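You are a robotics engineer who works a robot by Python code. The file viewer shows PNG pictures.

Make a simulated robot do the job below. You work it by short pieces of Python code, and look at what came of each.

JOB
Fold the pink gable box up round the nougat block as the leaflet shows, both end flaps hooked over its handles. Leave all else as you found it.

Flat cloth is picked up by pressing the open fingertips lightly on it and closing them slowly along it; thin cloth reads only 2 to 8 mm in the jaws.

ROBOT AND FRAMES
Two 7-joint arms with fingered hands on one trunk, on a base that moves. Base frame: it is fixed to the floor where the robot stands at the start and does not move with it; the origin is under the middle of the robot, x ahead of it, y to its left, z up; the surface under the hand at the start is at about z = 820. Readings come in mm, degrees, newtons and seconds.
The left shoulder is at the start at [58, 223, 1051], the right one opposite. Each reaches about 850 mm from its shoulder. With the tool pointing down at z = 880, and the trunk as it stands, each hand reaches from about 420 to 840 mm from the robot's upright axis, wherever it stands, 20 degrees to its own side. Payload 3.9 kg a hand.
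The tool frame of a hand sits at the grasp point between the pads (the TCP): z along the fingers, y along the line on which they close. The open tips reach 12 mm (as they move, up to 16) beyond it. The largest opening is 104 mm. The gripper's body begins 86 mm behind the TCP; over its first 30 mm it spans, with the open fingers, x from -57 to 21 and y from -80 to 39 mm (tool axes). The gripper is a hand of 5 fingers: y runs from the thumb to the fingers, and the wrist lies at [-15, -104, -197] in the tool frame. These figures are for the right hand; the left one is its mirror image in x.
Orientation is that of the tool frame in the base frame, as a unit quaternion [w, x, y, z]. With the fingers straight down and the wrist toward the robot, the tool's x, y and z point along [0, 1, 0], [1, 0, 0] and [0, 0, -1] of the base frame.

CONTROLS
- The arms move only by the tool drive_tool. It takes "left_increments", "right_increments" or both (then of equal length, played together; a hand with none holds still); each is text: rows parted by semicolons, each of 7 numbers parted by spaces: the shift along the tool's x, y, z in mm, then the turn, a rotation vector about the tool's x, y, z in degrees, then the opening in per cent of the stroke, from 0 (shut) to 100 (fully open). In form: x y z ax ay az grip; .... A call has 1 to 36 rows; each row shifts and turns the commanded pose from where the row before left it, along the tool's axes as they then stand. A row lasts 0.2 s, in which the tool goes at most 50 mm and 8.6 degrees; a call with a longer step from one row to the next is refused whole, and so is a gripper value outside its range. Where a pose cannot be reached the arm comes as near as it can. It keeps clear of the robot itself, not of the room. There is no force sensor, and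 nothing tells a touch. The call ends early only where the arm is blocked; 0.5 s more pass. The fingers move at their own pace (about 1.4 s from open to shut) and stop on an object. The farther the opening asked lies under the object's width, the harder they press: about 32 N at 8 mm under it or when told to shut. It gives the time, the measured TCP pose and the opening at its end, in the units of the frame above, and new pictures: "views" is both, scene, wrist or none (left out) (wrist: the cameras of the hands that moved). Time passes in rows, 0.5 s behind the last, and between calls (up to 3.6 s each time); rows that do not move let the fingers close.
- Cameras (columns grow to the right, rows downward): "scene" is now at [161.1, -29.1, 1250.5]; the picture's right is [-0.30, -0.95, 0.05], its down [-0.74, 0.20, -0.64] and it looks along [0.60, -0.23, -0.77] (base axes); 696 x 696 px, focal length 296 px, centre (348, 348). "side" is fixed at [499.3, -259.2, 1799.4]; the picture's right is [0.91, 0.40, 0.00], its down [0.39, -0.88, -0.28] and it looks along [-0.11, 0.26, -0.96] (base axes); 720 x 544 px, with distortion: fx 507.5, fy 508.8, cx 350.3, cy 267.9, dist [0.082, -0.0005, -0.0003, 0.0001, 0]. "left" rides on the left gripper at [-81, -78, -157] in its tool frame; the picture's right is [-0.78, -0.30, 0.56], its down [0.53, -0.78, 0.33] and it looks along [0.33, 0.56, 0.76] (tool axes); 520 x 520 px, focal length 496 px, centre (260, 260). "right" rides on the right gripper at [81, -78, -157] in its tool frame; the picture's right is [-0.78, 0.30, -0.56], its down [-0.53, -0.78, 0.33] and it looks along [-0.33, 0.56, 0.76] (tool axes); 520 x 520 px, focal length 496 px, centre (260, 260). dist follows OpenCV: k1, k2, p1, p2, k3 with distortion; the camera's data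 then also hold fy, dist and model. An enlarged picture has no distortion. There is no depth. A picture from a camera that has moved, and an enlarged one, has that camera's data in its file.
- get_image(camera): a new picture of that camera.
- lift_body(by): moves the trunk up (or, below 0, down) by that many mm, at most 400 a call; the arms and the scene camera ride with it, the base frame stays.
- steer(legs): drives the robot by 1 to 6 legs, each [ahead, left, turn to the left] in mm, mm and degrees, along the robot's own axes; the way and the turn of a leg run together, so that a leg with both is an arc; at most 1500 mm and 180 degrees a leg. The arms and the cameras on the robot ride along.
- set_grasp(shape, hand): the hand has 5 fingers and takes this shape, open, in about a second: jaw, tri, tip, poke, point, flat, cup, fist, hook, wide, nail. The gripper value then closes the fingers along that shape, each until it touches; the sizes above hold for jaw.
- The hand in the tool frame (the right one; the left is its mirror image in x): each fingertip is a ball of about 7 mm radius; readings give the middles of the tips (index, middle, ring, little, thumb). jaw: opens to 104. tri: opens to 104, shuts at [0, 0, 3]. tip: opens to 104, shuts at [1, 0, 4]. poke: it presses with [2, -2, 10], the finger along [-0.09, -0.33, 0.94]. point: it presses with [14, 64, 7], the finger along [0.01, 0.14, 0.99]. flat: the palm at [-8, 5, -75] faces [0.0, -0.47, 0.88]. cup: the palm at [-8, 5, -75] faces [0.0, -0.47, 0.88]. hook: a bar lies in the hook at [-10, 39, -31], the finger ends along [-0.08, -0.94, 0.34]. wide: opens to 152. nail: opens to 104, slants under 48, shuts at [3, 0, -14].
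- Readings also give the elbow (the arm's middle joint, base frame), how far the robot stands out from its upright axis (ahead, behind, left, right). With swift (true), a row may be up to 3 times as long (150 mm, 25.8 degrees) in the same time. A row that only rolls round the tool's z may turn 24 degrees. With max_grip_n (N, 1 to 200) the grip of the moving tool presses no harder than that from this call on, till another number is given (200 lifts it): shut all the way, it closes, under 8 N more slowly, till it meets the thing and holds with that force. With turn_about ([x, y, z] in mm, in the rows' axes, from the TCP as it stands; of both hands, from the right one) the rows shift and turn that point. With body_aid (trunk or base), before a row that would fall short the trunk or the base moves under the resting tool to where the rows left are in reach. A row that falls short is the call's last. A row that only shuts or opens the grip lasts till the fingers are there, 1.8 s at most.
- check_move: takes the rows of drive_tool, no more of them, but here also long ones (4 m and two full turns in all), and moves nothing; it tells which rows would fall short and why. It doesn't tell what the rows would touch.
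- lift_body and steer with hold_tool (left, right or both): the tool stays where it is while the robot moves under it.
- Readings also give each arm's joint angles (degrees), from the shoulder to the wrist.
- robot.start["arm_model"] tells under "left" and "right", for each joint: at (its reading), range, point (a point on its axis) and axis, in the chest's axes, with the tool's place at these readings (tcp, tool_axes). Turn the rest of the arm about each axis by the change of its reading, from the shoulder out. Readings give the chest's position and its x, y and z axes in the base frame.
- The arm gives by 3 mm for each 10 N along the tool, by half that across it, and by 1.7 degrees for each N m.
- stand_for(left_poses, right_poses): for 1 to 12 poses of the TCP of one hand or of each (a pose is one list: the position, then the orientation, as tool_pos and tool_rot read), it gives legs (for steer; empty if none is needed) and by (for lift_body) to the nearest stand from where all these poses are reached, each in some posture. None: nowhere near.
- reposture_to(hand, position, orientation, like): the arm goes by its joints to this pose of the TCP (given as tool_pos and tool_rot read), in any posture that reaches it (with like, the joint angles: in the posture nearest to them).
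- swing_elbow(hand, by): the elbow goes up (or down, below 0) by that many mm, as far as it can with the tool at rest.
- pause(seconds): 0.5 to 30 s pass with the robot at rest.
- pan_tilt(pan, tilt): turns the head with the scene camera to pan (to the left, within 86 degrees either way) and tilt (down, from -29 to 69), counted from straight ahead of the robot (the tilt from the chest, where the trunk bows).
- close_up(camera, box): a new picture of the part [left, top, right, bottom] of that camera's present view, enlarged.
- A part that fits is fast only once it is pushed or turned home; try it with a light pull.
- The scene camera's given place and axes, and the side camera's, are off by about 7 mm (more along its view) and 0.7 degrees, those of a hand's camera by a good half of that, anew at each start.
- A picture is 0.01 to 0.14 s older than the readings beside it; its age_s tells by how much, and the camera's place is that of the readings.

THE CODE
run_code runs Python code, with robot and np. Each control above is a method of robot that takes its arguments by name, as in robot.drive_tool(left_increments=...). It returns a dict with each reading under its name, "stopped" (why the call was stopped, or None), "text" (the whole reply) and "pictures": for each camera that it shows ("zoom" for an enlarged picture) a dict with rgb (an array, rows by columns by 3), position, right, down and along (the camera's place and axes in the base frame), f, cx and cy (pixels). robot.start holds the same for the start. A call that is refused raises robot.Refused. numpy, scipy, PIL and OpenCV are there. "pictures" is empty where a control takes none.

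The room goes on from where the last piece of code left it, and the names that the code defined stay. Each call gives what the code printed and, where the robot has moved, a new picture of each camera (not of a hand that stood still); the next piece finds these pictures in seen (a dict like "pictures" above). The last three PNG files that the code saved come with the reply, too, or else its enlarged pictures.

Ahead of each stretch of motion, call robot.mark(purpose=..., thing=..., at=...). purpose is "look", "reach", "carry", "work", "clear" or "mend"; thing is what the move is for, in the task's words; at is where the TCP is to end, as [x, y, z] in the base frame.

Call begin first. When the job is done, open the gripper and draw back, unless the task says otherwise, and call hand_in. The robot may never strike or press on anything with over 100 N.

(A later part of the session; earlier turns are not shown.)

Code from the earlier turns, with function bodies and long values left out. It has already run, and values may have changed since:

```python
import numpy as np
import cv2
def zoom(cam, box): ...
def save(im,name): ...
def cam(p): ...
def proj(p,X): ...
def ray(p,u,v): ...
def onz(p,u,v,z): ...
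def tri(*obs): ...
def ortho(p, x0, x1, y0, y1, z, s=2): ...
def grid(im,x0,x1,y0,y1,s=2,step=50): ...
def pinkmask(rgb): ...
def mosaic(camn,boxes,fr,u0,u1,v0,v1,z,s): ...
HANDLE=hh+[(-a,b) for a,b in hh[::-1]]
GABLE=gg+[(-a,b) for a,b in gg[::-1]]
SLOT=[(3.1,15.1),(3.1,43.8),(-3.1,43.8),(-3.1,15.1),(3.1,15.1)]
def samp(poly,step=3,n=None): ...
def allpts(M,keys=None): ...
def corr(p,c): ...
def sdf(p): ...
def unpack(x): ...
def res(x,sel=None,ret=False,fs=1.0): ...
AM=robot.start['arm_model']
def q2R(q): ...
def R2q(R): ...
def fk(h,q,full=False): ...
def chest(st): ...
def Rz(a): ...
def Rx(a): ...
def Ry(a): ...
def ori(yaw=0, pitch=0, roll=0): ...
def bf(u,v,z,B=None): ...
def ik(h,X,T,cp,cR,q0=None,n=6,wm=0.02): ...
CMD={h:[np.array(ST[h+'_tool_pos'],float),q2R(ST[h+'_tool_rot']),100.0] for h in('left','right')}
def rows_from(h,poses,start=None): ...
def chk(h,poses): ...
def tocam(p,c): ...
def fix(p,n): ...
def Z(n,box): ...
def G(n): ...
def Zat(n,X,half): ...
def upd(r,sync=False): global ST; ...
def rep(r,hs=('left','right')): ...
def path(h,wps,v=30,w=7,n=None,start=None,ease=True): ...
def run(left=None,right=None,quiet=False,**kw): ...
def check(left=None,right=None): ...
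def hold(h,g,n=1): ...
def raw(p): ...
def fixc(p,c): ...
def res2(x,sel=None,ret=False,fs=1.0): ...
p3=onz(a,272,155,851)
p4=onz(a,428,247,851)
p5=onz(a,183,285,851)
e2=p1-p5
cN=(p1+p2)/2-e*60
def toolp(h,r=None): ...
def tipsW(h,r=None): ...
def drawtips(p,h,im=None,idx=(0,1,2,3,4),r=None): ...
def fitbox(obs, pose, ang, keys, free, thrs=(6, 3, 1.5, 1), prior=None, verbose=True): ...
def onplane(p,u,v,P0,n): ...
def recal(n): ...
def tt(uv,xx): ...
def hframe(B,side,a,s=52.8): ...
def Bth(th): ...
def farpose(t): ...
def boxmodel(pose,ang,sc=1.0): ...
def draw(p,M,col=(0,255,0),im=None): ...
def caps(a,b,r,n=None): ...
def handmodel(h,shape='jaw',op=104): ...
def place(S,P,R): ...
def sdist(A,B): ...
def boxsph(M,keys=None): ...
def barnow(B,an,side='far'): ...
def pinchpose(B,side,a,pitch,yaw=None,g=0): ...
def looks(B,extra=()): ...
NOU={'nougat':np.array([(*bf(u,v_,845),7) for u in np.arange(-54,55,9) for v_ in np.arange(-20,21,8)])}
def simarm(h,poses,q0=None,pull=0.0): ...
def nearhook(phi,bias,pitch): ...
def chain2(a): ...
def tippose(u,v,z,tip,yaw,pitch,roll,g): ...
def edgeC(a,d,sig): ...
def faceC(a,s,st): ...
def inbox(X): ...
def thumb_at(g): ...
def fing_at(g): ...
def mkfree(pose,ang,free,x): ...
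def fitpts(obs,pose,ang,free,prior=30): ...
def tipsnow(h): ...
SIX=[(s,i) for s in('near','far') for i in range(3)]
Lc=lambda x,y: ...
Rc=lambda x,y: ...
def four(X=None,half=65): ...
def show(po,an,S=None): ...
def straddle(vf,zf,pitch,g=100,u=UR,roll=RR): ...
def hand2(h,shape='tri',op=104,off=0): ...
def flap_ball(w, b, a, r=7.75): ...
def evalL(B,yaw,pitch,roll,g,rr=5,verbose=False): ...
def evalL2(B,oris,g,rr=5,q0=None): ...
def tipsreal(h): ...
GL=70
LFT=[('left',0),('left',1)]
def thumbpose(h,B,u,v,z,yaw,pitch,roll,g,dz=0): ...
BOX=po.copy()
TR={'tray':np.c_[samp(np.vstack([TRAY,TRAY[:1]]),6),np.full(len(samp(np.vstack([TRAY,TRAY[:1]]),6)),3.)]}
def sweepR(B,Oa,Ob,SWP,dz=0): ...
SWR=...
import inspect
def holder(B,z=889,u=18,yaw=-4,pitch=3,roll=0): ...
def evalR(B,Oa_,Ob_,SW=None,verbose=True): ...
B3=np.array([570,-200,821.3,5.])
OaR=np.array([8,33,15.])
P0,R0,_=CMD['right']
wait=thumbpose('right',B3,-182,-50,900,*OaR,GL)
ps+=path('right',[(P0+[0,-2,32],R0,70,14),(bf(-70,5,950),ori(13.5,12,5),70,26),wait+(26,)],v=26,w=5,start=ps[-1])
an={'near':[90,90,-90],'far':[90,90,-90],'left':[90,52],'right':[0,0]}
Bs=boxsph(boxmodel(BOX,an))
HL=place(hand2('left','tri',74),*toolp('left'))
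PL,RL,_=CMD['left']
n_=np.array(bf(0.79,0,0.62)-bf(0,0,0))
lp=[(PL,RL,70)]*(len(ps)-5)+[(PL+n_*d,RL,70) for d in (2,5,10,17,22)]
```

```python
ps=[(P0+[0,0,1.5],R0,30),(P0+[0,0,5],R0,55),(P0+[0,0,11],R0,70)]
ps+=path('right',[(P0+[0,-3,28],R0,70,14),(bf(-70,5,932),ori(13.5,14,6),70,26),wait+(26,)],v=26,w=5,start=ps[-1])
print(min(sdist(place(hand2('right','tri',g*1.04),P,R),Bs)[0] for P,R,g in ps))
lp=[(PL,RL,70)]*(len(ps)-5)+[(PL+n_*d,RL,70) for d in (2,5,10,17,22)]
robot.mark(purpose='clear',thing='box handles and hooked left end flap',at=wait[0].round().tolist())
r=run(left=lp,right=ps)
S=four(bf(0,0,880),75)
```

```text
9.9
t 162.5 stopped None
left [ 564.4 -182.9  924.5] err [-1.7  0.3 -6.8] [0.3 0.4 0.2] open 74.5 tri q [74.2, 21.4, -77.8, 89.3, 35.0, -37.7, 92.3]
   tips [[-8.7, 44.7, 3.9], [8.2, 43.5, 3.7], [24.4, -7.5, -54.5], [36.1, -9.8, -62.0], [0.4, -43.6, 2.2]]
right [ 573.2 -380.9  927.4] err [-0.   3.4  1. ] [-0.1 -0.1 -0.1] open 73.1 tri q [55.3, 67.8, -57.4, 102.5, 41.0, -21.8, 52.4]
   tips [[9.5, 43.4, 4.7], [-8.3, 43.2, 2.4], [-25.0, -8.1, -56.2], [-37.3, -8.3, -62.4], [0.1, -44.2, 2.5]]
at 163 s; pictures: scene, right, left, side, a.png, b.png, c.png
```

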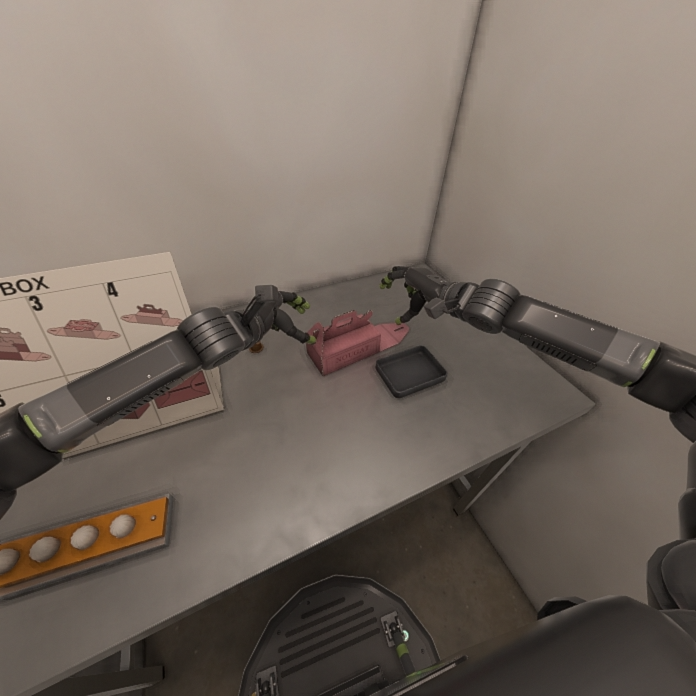

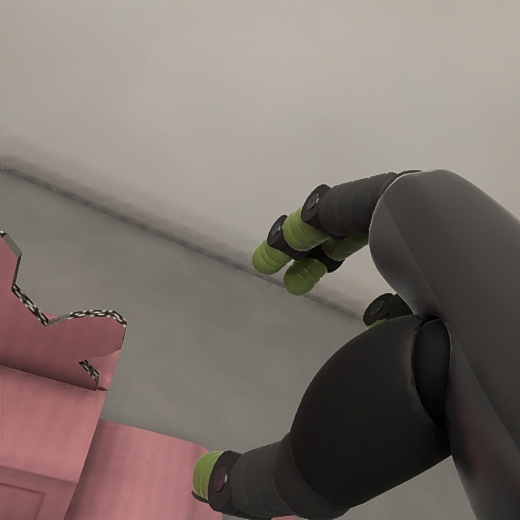

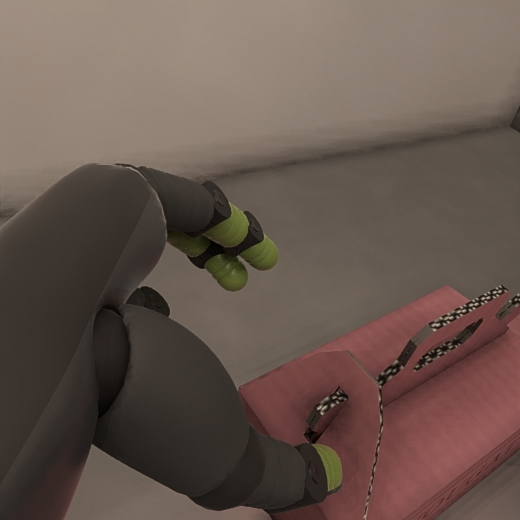

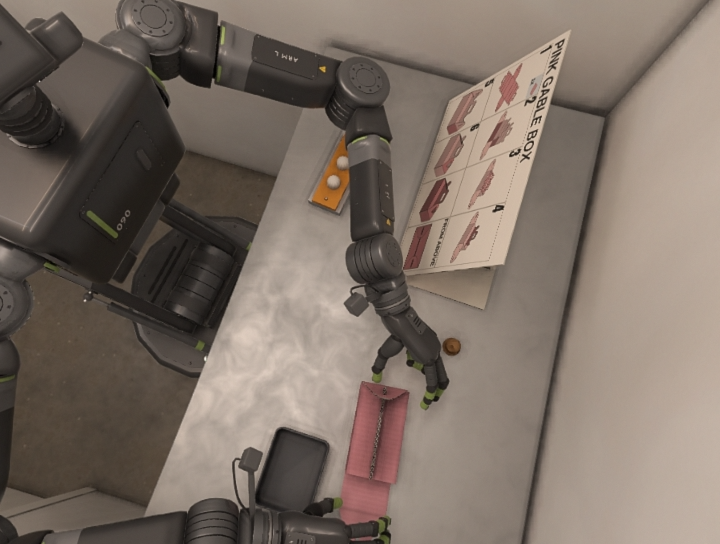

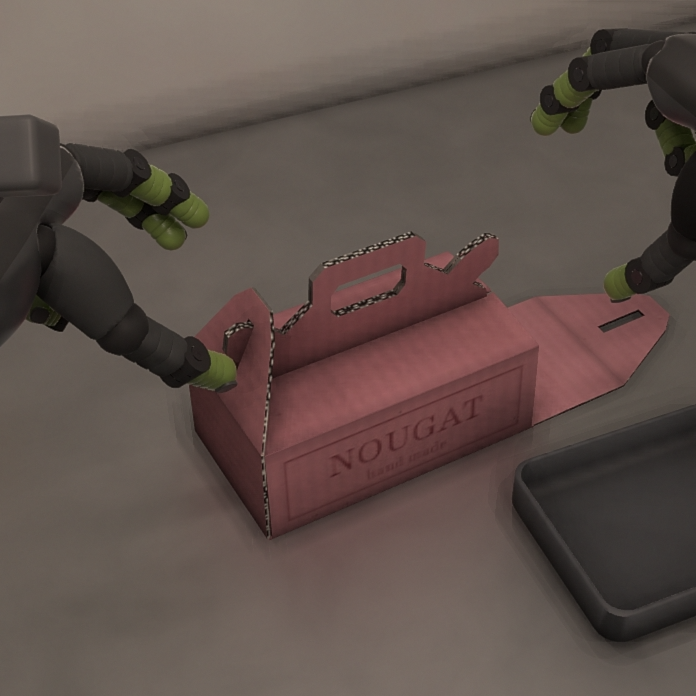

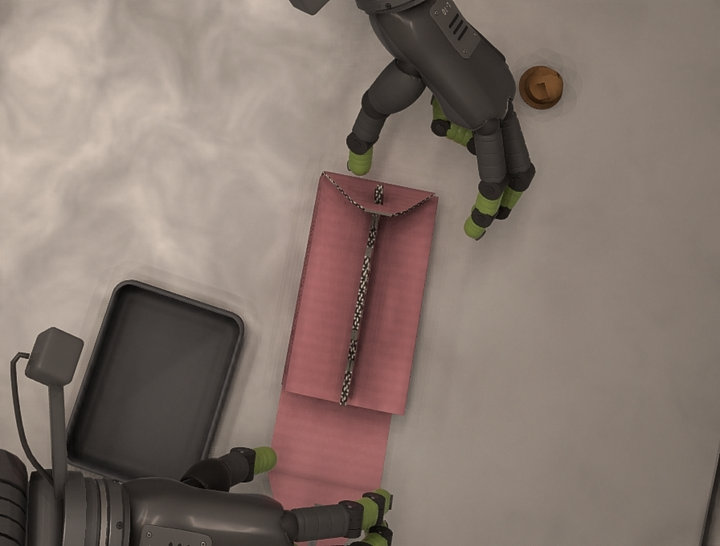

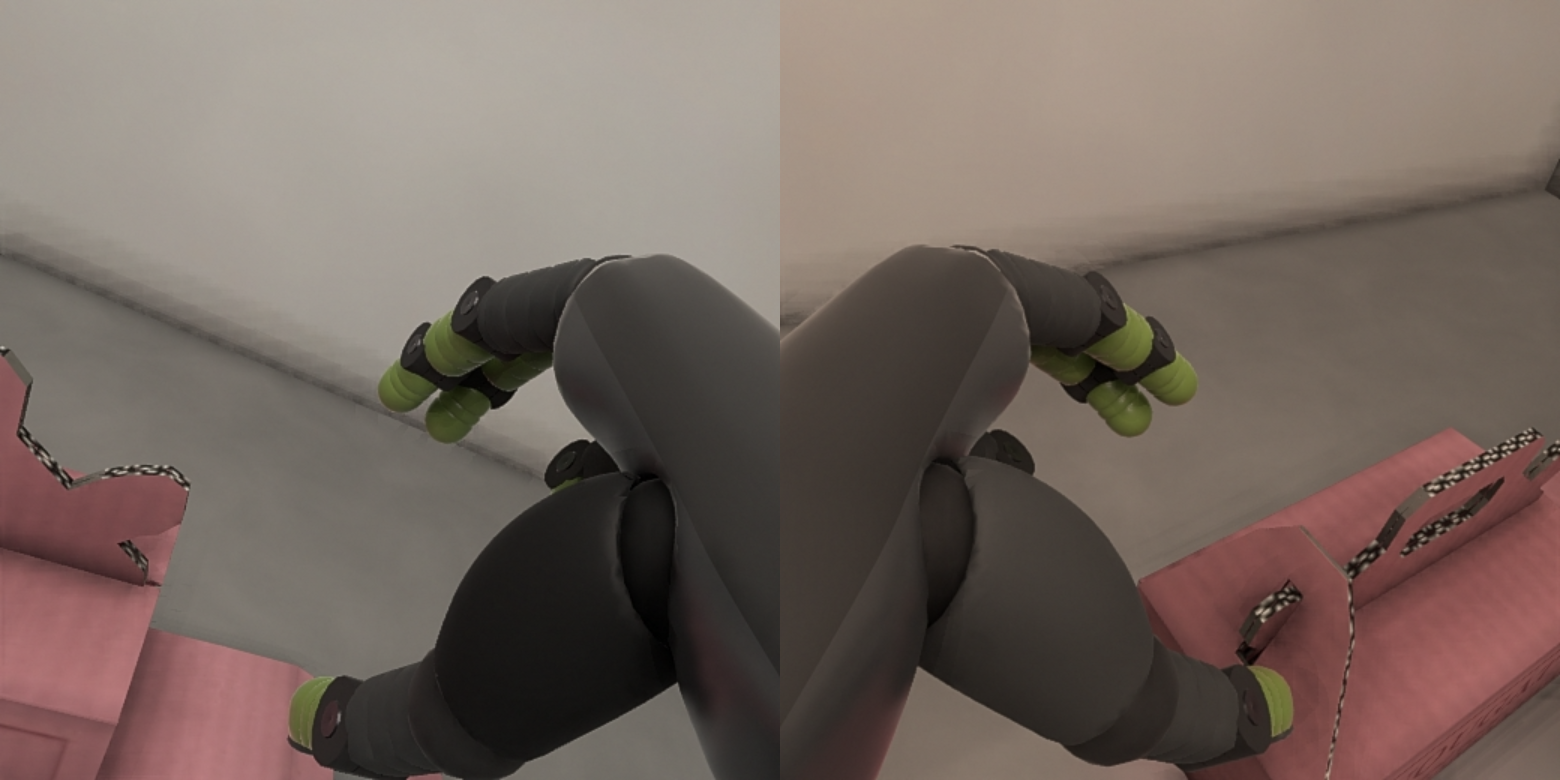

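```python
a=Zat('left',bf(60,0,905),85); b=Zat('side',bf(55,0,905),40); c=Zat('scene',bf(55,0,905),30)
save(np.hstack([cv2.resize(a['rgb'],(696,696)),c['rgb']]),'a.png');save(b['rgb'],'b.png')
d=Z('side',[390,140,520,280]); save(d['rgb'],'c.png')
```

```text
at 163 s; pictures: a.png, b.png, c.png
```

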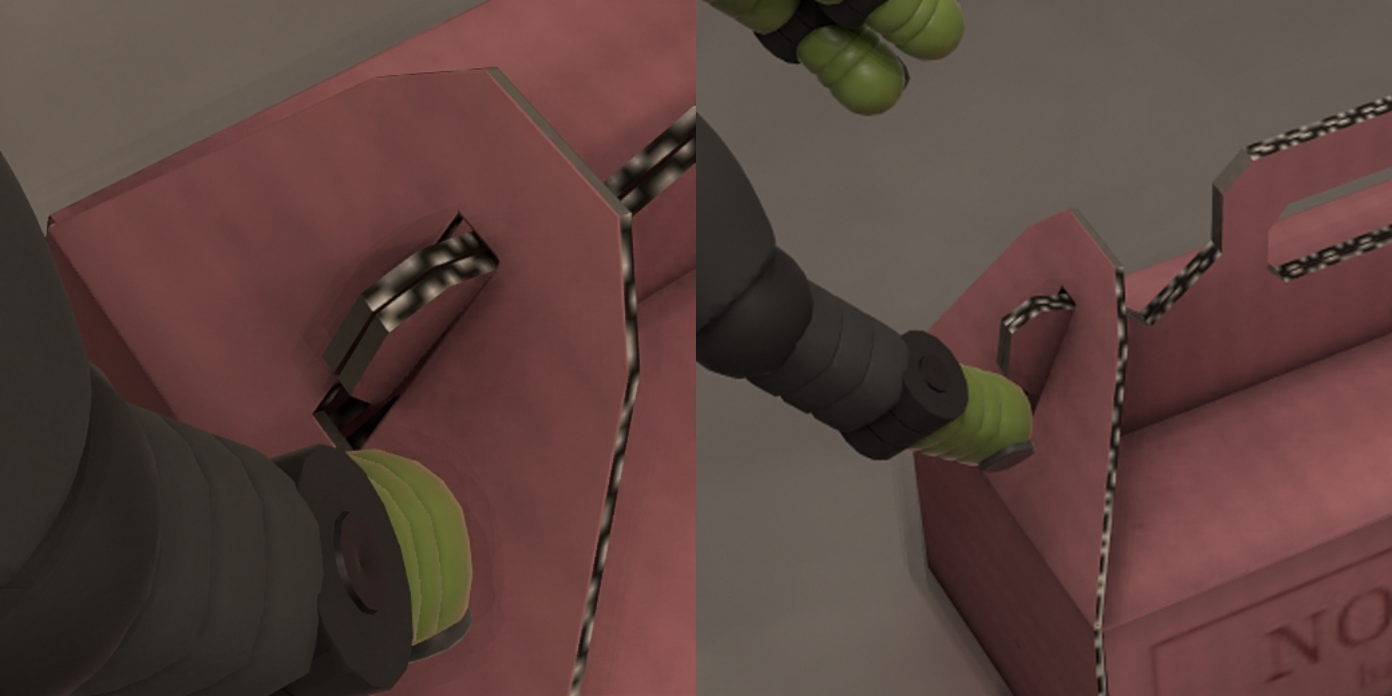

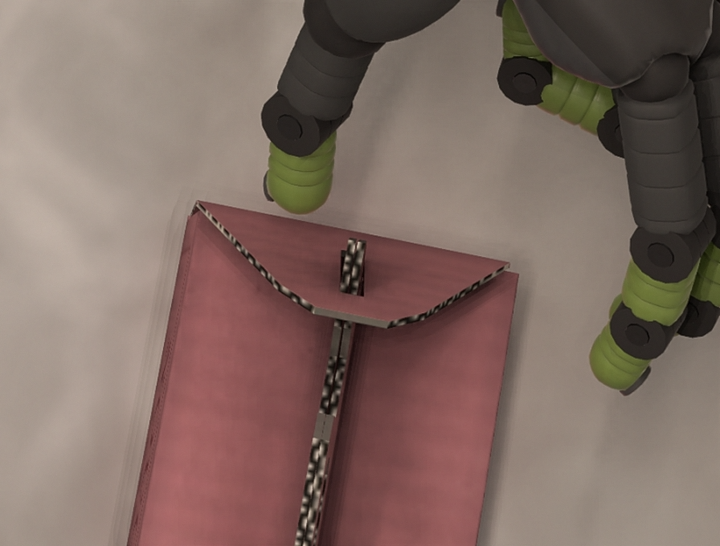

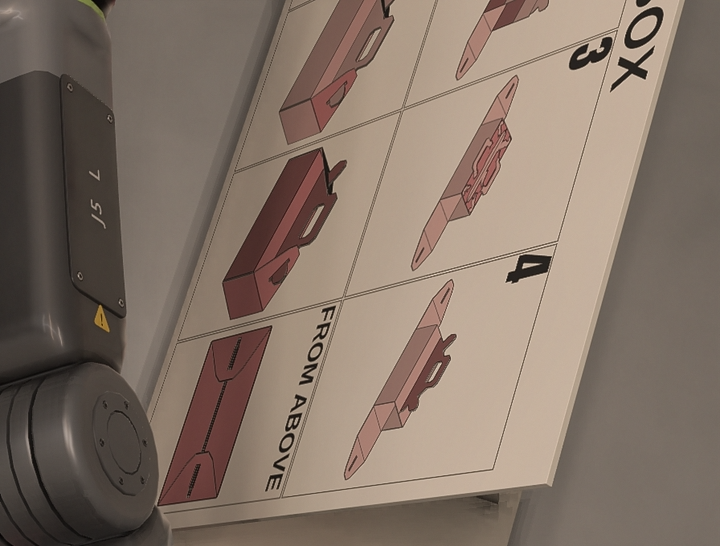

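```python
an0={'near':[90,85,-85],'far':[90,85,-85],'left':[90,27],'right':[0,0]}
po0=np.array([553,-262,821.3,7.])
S=four(bf(0,0,880),60)
M=show(po0,an0,S)
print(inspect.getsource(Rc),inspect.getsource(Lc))
```

```text
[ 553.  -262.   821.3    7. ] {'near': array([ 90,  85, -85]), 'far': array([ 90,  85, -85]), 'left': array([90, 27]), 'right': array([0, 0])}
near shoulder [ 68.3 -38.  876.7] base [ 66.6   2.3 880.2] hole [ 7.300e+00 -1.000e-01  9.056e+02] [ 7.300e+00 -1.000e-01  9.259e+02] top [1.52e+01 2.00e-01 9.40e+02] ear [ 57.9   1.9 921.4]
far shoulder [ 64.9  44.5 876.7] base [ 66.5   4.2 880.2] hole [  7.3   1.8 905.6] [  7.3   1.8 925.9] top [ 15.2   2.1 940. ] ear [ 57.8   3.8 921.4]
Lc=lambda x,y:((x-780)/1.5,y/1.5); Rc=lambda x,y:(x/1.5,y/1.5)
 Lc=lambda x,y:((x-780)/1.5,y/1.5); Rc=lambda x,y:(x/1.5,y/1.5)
at 163 s; pictures: a.png, b.png, c.png
```

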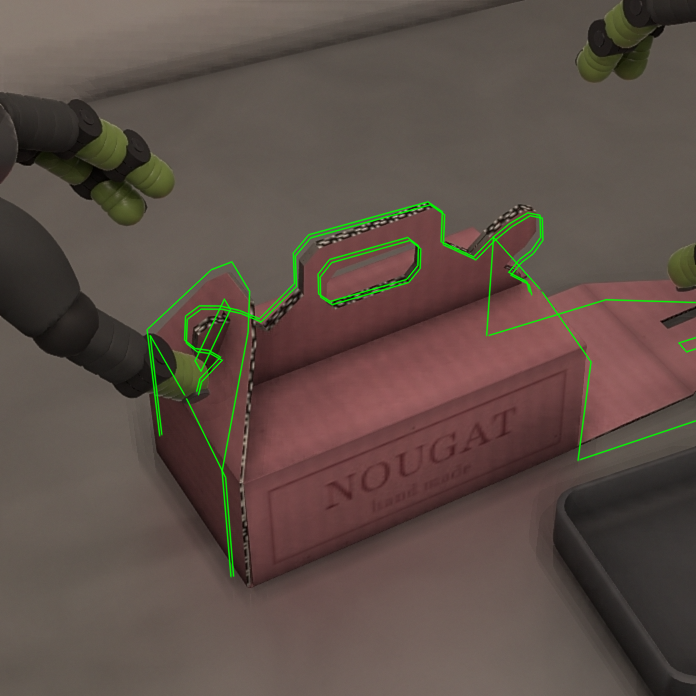

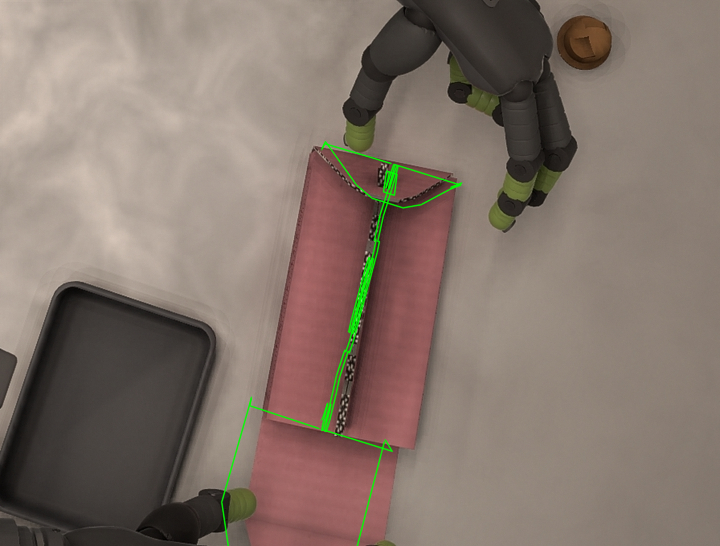

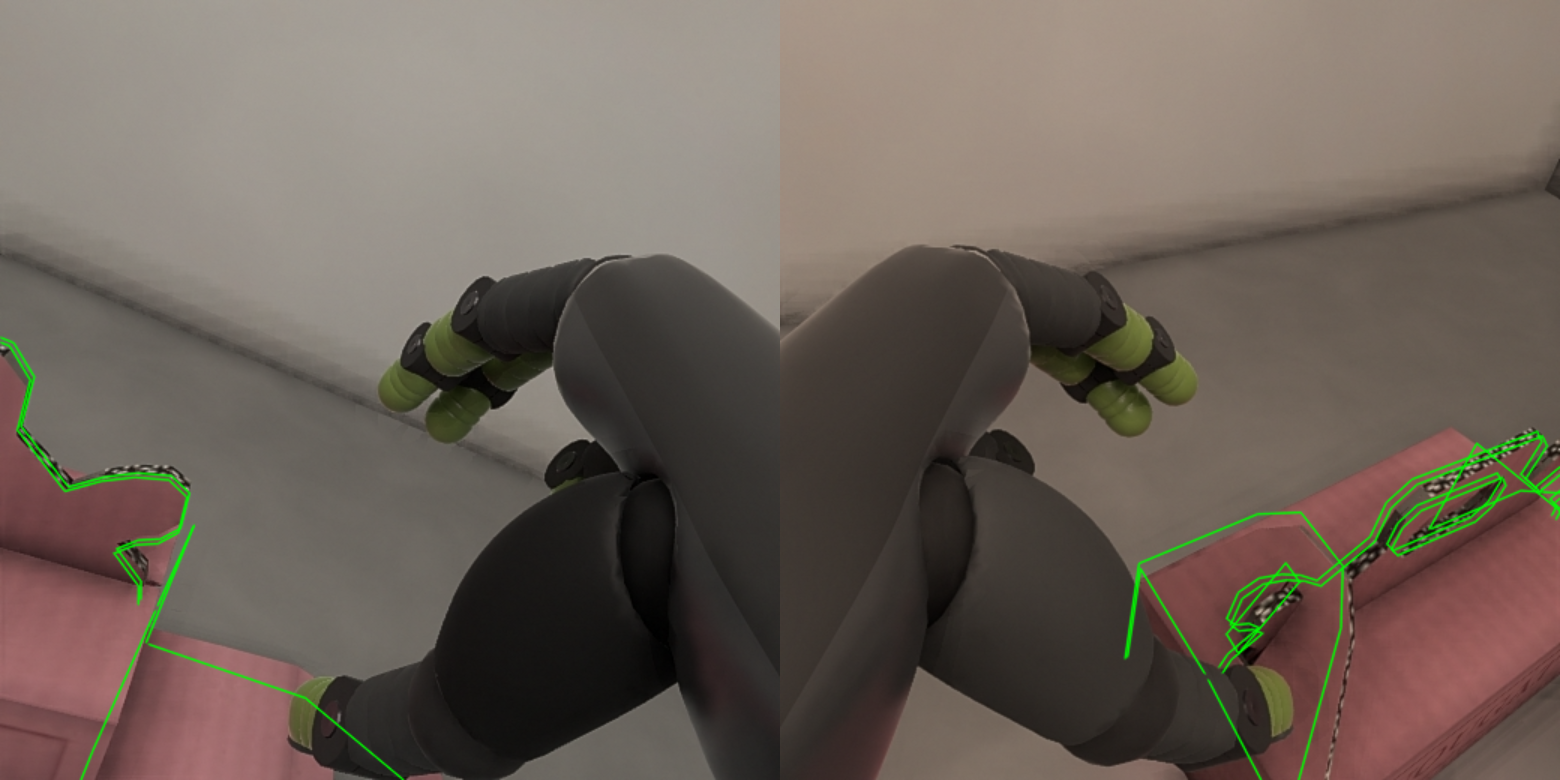

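```python
a=Zat('left',bf(60,0,905),85)
S=four(bf(0,0,880),60)
obs=[(S[0],'left_w2',0,(249,586)),(S[0],'left_w2',1,(243,480)),(S[0],'near_w2',1,(586,343)),(S[0],'near_w2',0,(580,445)),
(S[1],'left_w2',1,(317,148)),(S[1],'left_w1',1,(452,175)),(S[1],'far_w2',1,(414,448)),(S[1],'near_w2',1,(270,419)),
(a,'left_g',3,(627*520/696,214*520/696)),(a,'left_g',2,(496*520/696,68*520/696)),(a,'left_g',4,(635*520/696,370*520/696)),(a,'left_g',1,(375*520/696,77*520/696)),(a,'left_g',0,(50*520/696,220*520/696)),
(S[2],'near_h',17,Rc(69,486)),(S[2],'near_h',27,Rc(147,586)),(S[2],'near_h',21,Rc(189,488)),(S[2],'near_h',16,Rc(21,428)),(S[2],'near_r2',0,Rc(120,722)),
(a,'near_h',6,(385*520/696,332*520/696)),(a,'near_h',5,(349*520/696,392*520/696)),(a,'far_h',6,(365*520/696,294*520/696)),(S[0],'near_h',14,(431,209)),(S[0],'near_h',13,(319,248)),(S[0],'near_h',17,(474,256))]
po,an=fitpts(obs,[552,-262,821.3,13],an0,['x','y','th']+SIX+LFT)
BOX=po.copy()
M=show(po,an,S)
save(np.hstack([draw(S[0],M),cv2.resize(draw(a,M),(696,696))]),'a.png')
```

```text
resid [1.  1.1 0.2 1.4 2.7 0.3 0.9 3.1 0.6 0.6 0.9 0.7 0.4 0.8 1.1 0.9 0.8 1.8
 0.7 1.1 0.  0.6 0.3 1.3]
[ 553.8 -262.3  821.3   12.3] {'near': array([ 92.,  84., -93.]), 'far': array([ 86.,  87., -76.]), 'left': array([91., 23.]), 'right': array([0., 0.])}
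near shoulder [ 75.  -38.9 876.6] base [ 75.    1.5 879.1] hole [ 15.7  -1.2 904.3] [ 15.7  -3.3 924.5] top [ 23.6  -4.8 938.5] ear [ 66.3  -2.8 920. ]
far shoulder [ 75.   45.5 876.5] base [ 75.    5.3 881.7] hole [ 15.7   2.2 906.9] [ 1.570e+01 -4.000e-01  9.271e+02] top [ 23.6  -2.1 941.1] ear [6.630e+01 2.000e-01 9.226e+02]
at 163 s; pictures: b.png, c.png, a.png
```

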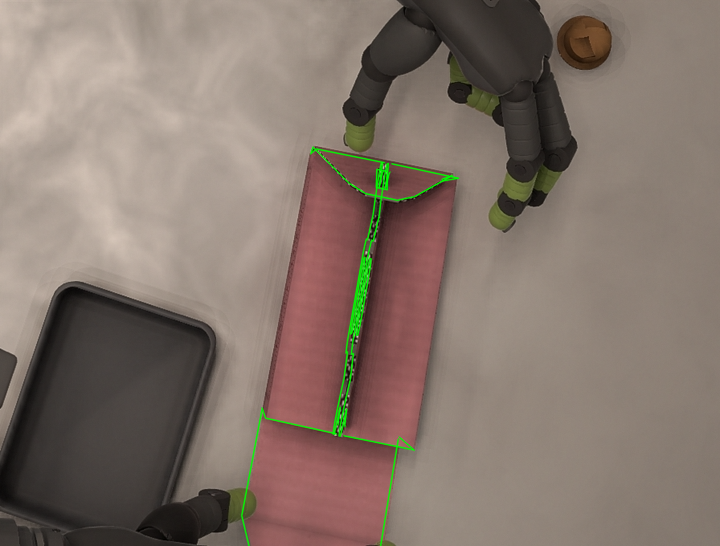

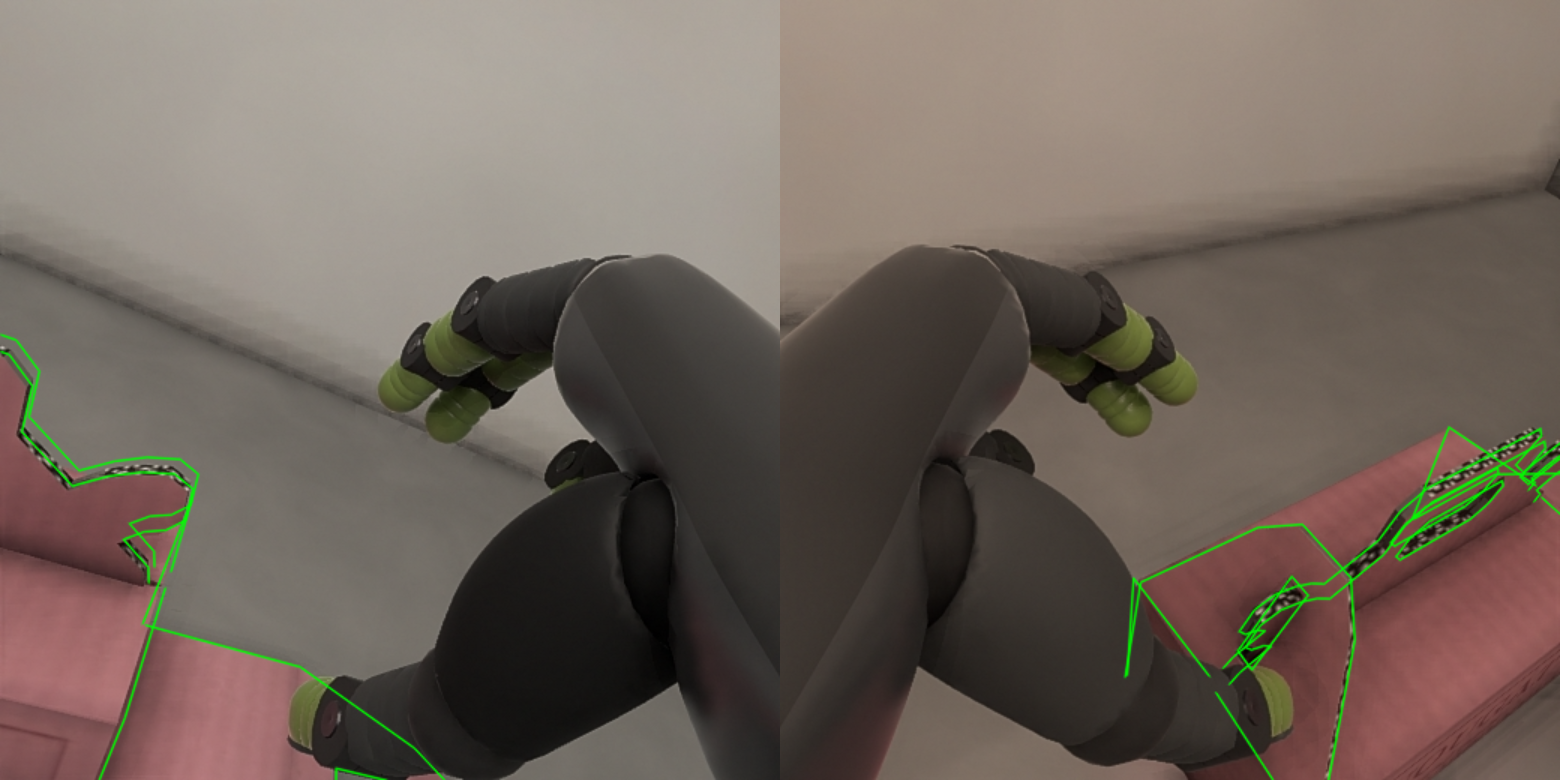

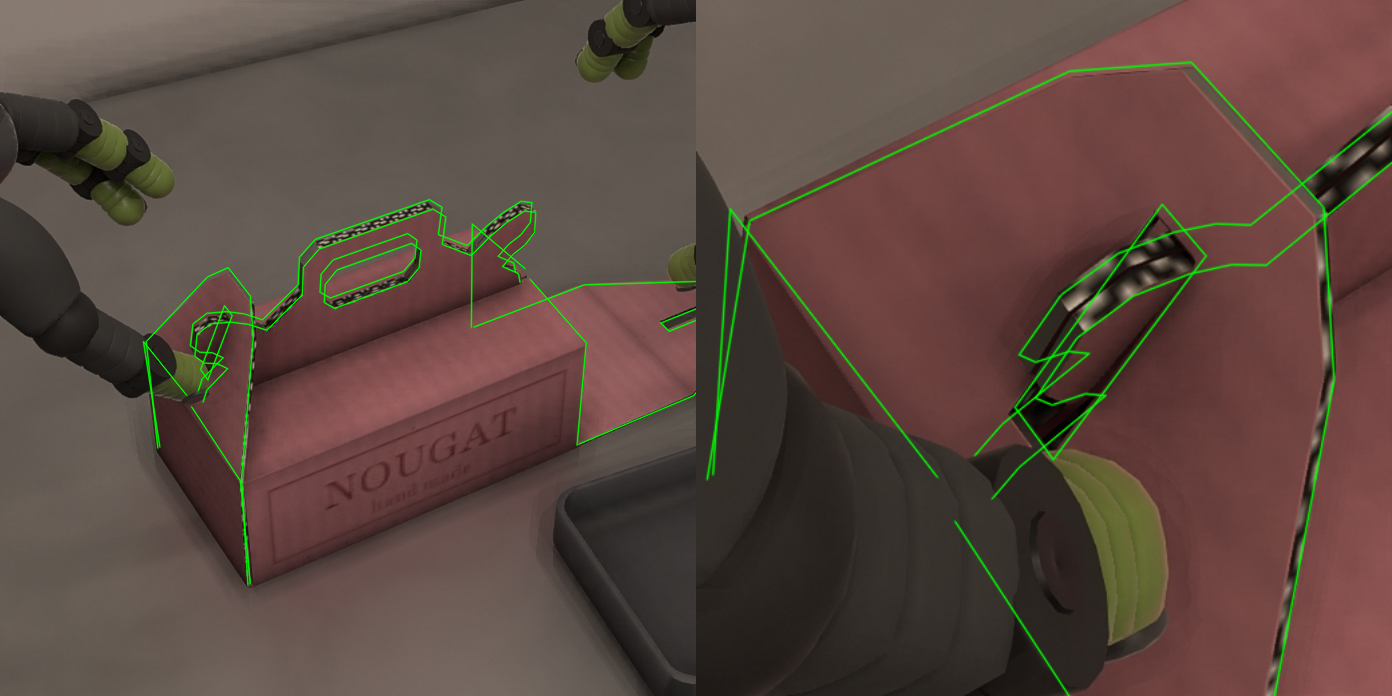

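```python
import types
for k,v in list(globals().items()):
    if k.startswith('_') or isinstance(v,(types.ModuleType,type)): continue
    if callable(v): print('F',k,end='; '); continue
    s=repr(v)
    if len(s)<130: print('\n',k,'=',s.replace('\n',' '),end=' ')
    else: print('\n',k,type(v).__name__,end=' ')
import os; print(os.getcwd(),os.listdir('.'))
```

```text
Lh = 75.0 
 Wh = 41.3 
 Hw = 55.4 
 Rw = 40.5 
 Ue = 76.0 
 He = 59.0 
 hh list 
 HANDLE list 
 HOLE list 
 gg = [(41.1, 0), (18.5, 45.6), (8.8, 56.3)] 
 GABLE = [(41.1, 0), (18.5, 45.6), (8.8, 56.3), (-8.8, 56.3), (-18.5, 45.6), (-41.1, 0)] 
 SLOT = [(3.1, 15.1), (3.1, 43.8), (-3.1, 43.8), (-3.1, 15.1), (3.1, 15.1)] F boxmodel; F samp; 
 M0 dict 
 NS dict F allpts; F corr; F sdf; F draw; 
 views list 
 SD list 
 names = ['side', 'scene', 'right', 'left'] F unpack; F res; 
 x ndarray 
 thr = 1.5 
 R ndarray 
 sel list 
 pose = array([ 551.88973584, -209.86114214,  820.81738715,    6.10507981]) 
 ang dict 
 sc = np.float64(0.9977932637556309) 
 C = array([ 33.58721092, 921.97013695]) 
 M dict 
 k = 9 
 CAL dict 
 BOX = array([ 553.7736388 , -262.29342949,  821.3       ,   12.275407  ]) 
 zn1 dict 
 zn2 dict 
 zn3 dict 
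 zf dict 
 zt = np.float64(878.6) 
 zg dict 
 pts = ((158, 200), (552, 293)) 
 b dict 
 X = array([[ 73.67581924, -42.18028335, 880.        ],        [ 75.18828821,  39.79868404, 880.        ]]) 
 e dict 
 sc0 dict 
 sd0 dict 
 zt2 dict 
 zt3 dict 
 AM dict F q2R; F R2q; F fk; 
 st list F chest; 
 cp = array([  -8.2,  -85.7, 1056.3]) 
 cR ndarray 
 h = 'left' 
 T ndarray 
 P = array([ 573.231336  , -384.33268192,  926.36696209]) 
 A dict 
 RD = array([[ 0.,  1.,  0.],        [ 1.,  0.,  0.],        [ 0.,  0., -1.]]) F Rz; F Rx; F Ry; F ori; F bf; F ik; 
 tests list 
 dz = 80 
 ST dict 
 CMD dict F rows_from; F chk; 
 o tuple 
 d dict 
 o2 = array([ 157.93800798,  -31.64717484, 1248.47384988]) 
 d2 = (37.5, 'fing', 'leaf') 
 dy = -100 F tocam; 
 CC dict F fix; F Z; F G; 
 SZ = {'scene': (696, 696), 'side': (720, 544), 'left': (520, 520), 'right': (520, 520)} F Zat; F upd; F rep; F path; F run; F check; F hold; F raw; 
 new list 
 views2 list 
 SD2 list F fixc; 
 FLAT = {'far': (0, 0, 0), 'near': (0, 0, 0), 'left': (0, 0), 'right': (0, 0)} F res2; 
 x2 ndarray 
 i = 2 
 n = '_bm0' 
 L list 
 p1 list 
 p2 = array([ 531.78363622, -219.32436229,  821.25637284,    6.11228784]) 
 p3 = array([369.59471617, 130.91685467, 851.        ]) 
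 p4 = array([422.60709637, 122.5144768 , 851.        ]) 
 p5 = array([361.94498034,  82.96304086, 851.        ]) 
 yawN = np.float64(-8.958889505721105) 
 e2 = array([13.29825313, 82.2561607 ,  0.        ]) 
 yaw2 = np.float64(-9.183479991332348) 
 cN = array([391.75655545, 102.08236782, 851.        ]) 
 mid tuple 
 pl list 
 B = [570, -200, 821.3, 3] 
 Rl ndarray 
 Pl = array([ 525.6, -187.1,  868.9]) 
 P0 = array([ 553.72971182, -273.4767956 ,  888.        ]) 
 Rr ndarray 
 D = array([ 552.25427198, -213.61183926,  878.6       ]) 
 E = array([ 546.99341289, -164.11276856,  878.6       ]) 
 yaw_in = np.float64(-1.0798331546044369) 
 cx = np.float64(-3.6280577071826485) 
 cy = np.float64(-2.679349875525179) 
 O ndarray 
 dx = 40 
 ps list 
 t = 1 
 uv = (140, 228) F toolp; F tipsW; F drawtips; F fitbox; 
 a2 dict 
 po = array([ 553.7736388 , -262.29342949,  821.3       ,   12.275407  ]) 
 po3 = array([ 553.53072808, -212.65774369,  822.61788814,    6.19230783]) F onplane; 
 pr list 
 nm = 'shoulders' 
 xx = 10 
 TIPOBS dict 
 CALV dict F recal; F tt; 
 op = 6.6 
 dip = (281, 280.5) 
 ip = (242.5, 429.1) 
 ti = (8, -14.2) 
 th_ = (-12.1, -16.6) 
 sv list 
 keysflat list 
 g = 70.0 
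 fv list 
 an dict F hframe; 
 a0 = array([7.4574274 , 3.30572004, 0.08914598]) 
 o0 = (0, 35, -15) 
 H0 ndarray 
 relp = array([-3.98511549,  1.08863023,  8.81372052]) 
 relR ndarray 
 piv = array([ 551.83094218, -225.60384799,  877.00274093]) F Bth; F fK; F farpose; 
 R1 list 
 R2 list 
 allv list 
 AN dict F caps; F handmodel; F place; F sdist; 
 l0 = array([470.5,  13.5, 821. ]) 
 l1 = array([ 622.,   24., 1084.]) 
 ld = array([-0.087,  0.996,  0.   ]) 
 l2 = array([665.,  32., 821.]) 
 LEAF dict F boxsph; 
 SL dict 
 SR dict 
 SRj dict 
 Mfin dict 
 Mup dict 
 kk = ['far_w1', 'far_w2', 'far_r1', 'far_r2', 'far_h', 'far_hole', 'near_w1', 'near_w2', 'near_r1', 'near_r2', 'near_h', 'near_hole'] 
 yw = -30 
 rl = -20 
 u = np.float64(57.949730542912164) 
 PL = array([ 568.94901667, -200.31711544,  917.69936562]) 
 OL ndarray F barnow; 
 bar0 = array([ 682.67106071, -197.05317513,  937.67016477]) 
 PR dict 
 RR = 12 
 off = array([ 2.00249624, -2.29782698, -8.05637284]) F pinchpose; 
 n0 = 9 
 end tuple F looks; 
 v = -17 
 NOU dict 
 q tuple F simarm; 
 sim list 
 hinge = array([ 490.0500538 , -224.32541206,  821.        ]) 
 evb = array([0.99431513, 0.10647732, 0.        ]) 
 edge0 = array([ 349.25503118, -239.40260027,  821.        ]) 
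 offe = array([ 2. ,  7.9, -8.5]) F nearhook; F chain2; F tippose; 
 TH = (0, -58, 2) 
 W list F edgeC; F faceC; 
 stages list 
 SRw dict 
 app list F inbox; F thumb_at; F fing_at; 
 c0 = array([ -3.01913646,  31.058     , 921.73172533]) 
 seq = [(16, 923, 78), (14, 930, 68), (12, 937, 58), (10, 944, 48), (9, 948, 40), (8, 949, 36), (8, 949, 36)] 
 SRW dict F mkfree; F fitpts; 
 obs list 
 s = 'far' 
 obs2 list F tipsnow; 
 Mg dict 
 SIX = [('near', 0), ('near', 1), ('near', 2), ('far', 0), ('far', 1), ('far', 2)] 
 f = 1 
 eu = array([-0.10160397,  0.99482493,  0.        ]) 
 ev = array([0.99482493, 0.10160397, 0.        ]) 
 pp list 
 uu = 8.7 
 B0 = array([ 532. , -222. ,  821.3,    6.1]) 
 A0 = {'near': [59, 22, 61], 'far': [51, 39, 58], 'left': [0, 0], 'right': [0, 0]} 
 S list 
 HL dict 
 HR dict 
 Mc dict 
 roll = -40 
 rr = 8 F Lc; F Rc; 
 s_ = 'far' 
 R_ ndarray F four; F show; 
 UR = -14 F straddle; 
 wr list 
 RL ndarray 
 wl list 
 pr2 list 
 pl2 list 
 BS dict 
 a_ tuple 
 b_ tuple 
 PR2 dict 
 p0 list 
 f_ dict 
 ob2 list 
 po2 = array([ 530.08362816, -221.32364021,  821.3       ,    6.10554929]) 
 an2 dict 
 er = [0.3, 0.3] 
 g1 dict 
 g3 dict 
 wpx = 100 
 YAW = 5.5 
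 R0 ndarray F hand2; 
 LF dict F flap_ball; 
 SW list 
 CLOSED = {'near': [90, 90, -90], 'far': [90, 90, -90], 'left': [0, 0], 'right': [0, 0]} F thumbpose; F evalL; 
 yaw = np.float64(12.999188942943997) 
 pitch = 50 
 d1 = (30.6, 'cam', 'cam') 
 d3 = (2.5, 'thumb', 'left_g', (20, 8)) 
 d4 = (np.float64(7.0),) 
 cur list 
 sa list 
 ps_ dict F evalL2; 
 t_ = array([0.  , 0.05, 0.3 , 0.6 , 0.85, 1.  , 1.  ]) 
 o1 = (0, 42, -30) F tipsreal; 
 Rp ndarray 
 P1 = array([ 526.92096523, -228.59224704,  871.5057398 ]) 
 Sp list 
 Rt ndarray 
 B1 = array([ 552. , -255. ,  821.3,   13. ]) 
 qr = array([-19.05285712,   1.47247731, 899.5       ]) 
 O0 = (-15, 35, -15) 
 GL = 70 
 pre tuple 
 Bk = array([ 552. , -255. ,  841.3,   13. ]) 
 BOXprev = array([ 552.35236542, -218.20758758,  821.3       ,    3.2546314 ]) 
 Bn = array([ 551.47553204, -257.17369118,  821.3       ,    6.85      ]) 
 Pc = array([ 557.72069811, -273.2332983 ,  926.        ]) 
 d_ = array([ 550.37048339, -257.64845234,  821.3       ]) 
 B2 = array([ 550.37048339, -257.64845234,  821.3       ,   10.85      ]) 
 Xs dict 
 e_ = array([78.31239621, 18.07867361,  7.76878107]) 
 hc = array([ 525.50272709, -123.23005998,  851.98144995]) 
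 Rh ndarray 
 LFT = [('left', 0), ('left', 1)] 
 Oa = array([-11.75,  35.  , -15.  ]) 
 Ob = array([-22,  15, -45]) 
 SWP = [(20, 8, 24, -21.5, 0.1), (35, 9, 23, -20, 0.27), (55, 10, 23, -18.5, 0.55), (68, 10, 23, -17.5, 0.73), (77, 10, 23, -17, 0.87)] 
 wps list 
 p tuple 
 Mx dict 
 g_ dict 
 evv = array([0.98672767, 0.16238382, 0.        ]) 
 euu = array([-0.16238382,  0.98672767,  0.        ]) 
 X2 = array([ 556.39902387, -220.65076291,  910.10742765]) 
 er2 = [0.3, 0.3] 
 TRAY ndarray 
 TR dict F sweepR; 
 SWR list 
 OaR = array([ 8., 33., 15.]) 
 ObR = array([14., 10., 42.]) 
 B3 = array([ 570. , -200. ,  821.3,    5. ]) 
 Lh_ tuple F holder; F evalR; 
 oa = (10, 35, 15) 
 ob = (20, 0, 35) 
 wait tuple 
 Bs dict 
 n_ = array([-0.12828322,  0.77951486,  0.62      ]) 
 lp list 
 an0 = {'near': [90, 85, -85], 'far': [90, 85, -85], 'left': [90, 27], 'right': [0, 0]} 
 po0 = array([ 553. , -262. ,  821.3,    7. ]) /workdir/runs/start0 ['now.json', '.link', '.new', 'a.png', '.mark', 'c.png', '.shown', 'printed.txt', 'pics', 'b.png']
at 163 s; pictures: none, as the robot has not moved
```

```python
for k,v in NOU.items(): 
    v=np.array(v); print(k,v.shape,v.min(0).round(1),v.max(0).round(1))
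print(p3,p4,p5,cN,e2)
for k in ('zn1','zn2','zn3'):
    print(k,globals()[k]['rgb'].shape)
save(np.hstack([cv2.resize(globals()[k]['rgb'],(560,560)) for k in ('zn1','zn2','zn3')]),'a.png')
```

```text
nougat (78, 4) [ 508.9 -277.1  845.     7. ] [ 565.3 -164.1  845.     7. ]
[369.59471617 130.91685467 851.        ] [422.60709637 122.5144768  851.        ] [361.94498034  82.96304086 851.        ] [391.75655545 102.08236782 851.        ] [13.29825313 82.2561607   0.        ]
zn1 (546, 720, 3)
zn2 (696, 696, 3)
zn3 (520, 520, 3)
at 163 s; pictures: a.png
```

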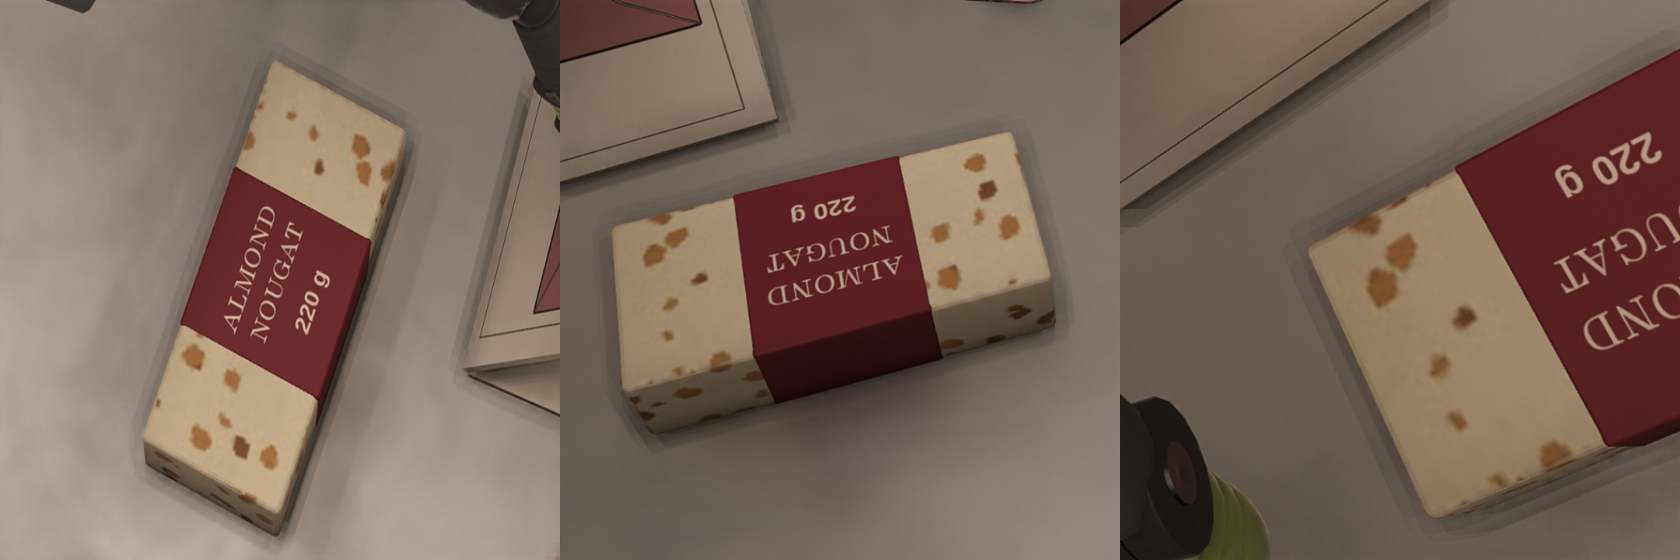

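```python
print('thumb',inbox(tipsW('left')[4]).round(1))
Rh=ori(BOX[3]+5,3,1); Ph=bf(-19,1,888)
rp=path('right',[(bf(-70,4,934),ori(BOX[3]+4,14,6),55,28),(Ph+[0,0,30],Rh,36,22),(Ph+[0,0,7],Rh,26,14)],v=26,w=6)
rp+=[(Ph+[0,0,4],Rh,14),(Ph+[0,0,2],Rh,8),(Ph,Rh,8)]
Bs=boxsph(boxmodel(po,an)); HL=place(hand2('left','tri',74),*toolp('left'))
for P,R,g in rp:
    H=place(hand2('right','tri',g*1.04),P,R); print(inbox(P).round(),round(g),sdist(H,Bs),sdist(H,HL))
def thumbL(w,b,a,v=-19,press=0,dz=6.3,du=0,B=None):
    u,z=flap_ball(w,b,a,7.75-press); t=np.array([0.4,-44.2,2.5])
    return (bf(u+du,v,z+dz,B)-RL@t,RL,70)
def seat(D,e):
    # gable direction when its tip lies on the shoulder, handles D mm low, hinge e mm out
    w=np.degrees(np.arccos(e/59)); H=np.array([76+e,821.3+59*np.sin(np.radians(w))])
    for ph in np.arange(40,90,.1):
        T=H+56.3*np.array([-np.sin(np.radians(ph)),np.cos(np.radians(ph))])
        s=T[1]-(876.7-D)-1.15/np.cos(np.radians(40))
        if s<np.interp(T[0],[29.7,44],[39.1,27]): break
    U=H+43.8*np.array([-np.sin(np.radians(ph)),np.cos(np.radians(ph))])
    return round(w,1),round(ph+90-w,1),round(ph,1),'tip u',round(T[0],1),'slot end over ear',round(U[1]-1.2-(876.7-D)-np.interp(U[0],[29.7,44,51.5,58.6],[39.1,27,33.8,38.4]),1)
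for D,e in [(0,0),(0,4),(5,3),(5,7),(10,6),(10,9),(10,11),(12,10)]: print(D,e,seat(D,e))
for st_ in [(90,23,30),(90,38,28),(90,52,27),(86,62,27),(81,73,28)]:
    P,R,g=thumbL(*st_,dz=0); H=place(hand2('left','tri',74),P,R)
    Mx=boxsph(boxmodel(BOX,{'near':[90,90,-90],'far':[90,90,-90],'left':list(st_[:2]),'right':[0,0]}))
    print(st_,flap_ball(*st_).round(1),sdist({k:v for k,v in H.items() if k!='tpad'},Mx),sdist(H,place(hand2('right','tri',8),Ph-[0,0,8*(st_[1]>60)],Rh)))
check(right=rp)
```

```text
thumb [ 84.4 -14.4 915. ]
[-118.   -6.  929.] 68 (38.9, 'tpad', 'near_r2') (157.4, 'fing', 'fing')
[-105.   -3.  932.] 64 (36.3, 'tpad', 'near_r2') (142.0, 'fing', 'fing')
[-90.   0. 934.] 60 (28.5, 'tpad', 'near_h') (125.5, 'fing', 'fing')
[-74.   3. 934.] 56 (20.6, 'tpad', 'near_h') (108.1, 'fing', 'fing')
[-54.   5. 932.] 49 (17.0, 'tpad', 'near_h') (87.7, 'fing', 'fing')
[-28.   2. 925.] 42 (14.7, 'tpad', 'near_h') (66.4, 'fing', 'fing')
[-19.   1. 916.] 35 (13.3, 'tpad', 'near_hole') (58.0, 'fing', 'fing')
[-19.   1. 903.] 29 (11.9, 'fing', 'far_hole') (57.4, 'fing', 'fing')
[-19.   1. 895.] 26 (9.5, 'fing', 'far_h') (58.1, 'fing', 'fing')
[-19.   1. 892.] 14 (7.8, 'fing', 'far_hole') (60.5, 'fing', 'fing')
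[-19.   1. 890.] 8 (6.2, 'fing', 'far_hole') (61.7, 'fing', 'fing')
[-19.   1. 888.] 8 (6.4, 'fing', 'far_h') (61.8, 'fing', 'fing')
0 0 (np.float64(90.0), np.float64(51.5), np.float64(51.5), 'tip u', np.float64(31.9), 'slot end over ear', np.float64(0.7))
0 4 (np.float64(86.1), np.float64(57.9), np.float64(54.0), 'tip u', np.float64(34.5), 'slot end over ear', np.float64(0.5))
5 3 (np.float64(87.1), np.float64(60.2), np.float64(57.3), 'tip u', np.float64(31.6), 'slot end over ear', np.float64(2.4))
5 7 (np.float64(83.2), np.float64(66.5), np.float64(59.7), 'tip u', np.float64(34.4), 'slot end over ear', np.float64(1.0))
10 6 (np.float64(84.2), np.float64(68.9), np.float64(63.1), 'tip u', np.float64(31.8), 'slot end over ear', np.float64(4.0))
10 9 (np.float64(81.2), np.float64(73.6), np.float64(64.8), 'tip u', np.float64(34.1), 'slot end over ear', np.float64(2.1))
10 11 (np.float64(79.3), np.float64(76.6), np.float64(65.9), 'tip u', np.float64(35.6), 'slot end over ear', np.float64(-0.5))
12 10 (np.float64(80.2), np.float64(76.8), np.float64(67.0), 'tip u', np.float64(34.2), 'slot end over ear', np.float64(2.1))
(90, 23, 30) [ 71.4 910.9] (17.0, 'thumb', 'left_g') (48.5, 'fing', 'fing')
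(90, 38, 28) [ 64.9 907.1] (14.5, 'thumb', 'near_h') (42.8, 'cam', 'cam')
(90, 52, 27) [ 59.5 903. ] (12.1, 'thumb', 'near_h') (36.8, 'cam', 'cam')
(86, 62, 27) [ 61.3 901. ] (12.1, 'thumb', 'near_h') (40.1, 'cam', 'cam')
(81, 73, 28) [ 63.5 898.8] (12.6, 'thumb', 'near_h') (41.4, 'cam', 'cam')
12 rows: ['every row is in reach']
at 163 s; pictures: scene, side
```

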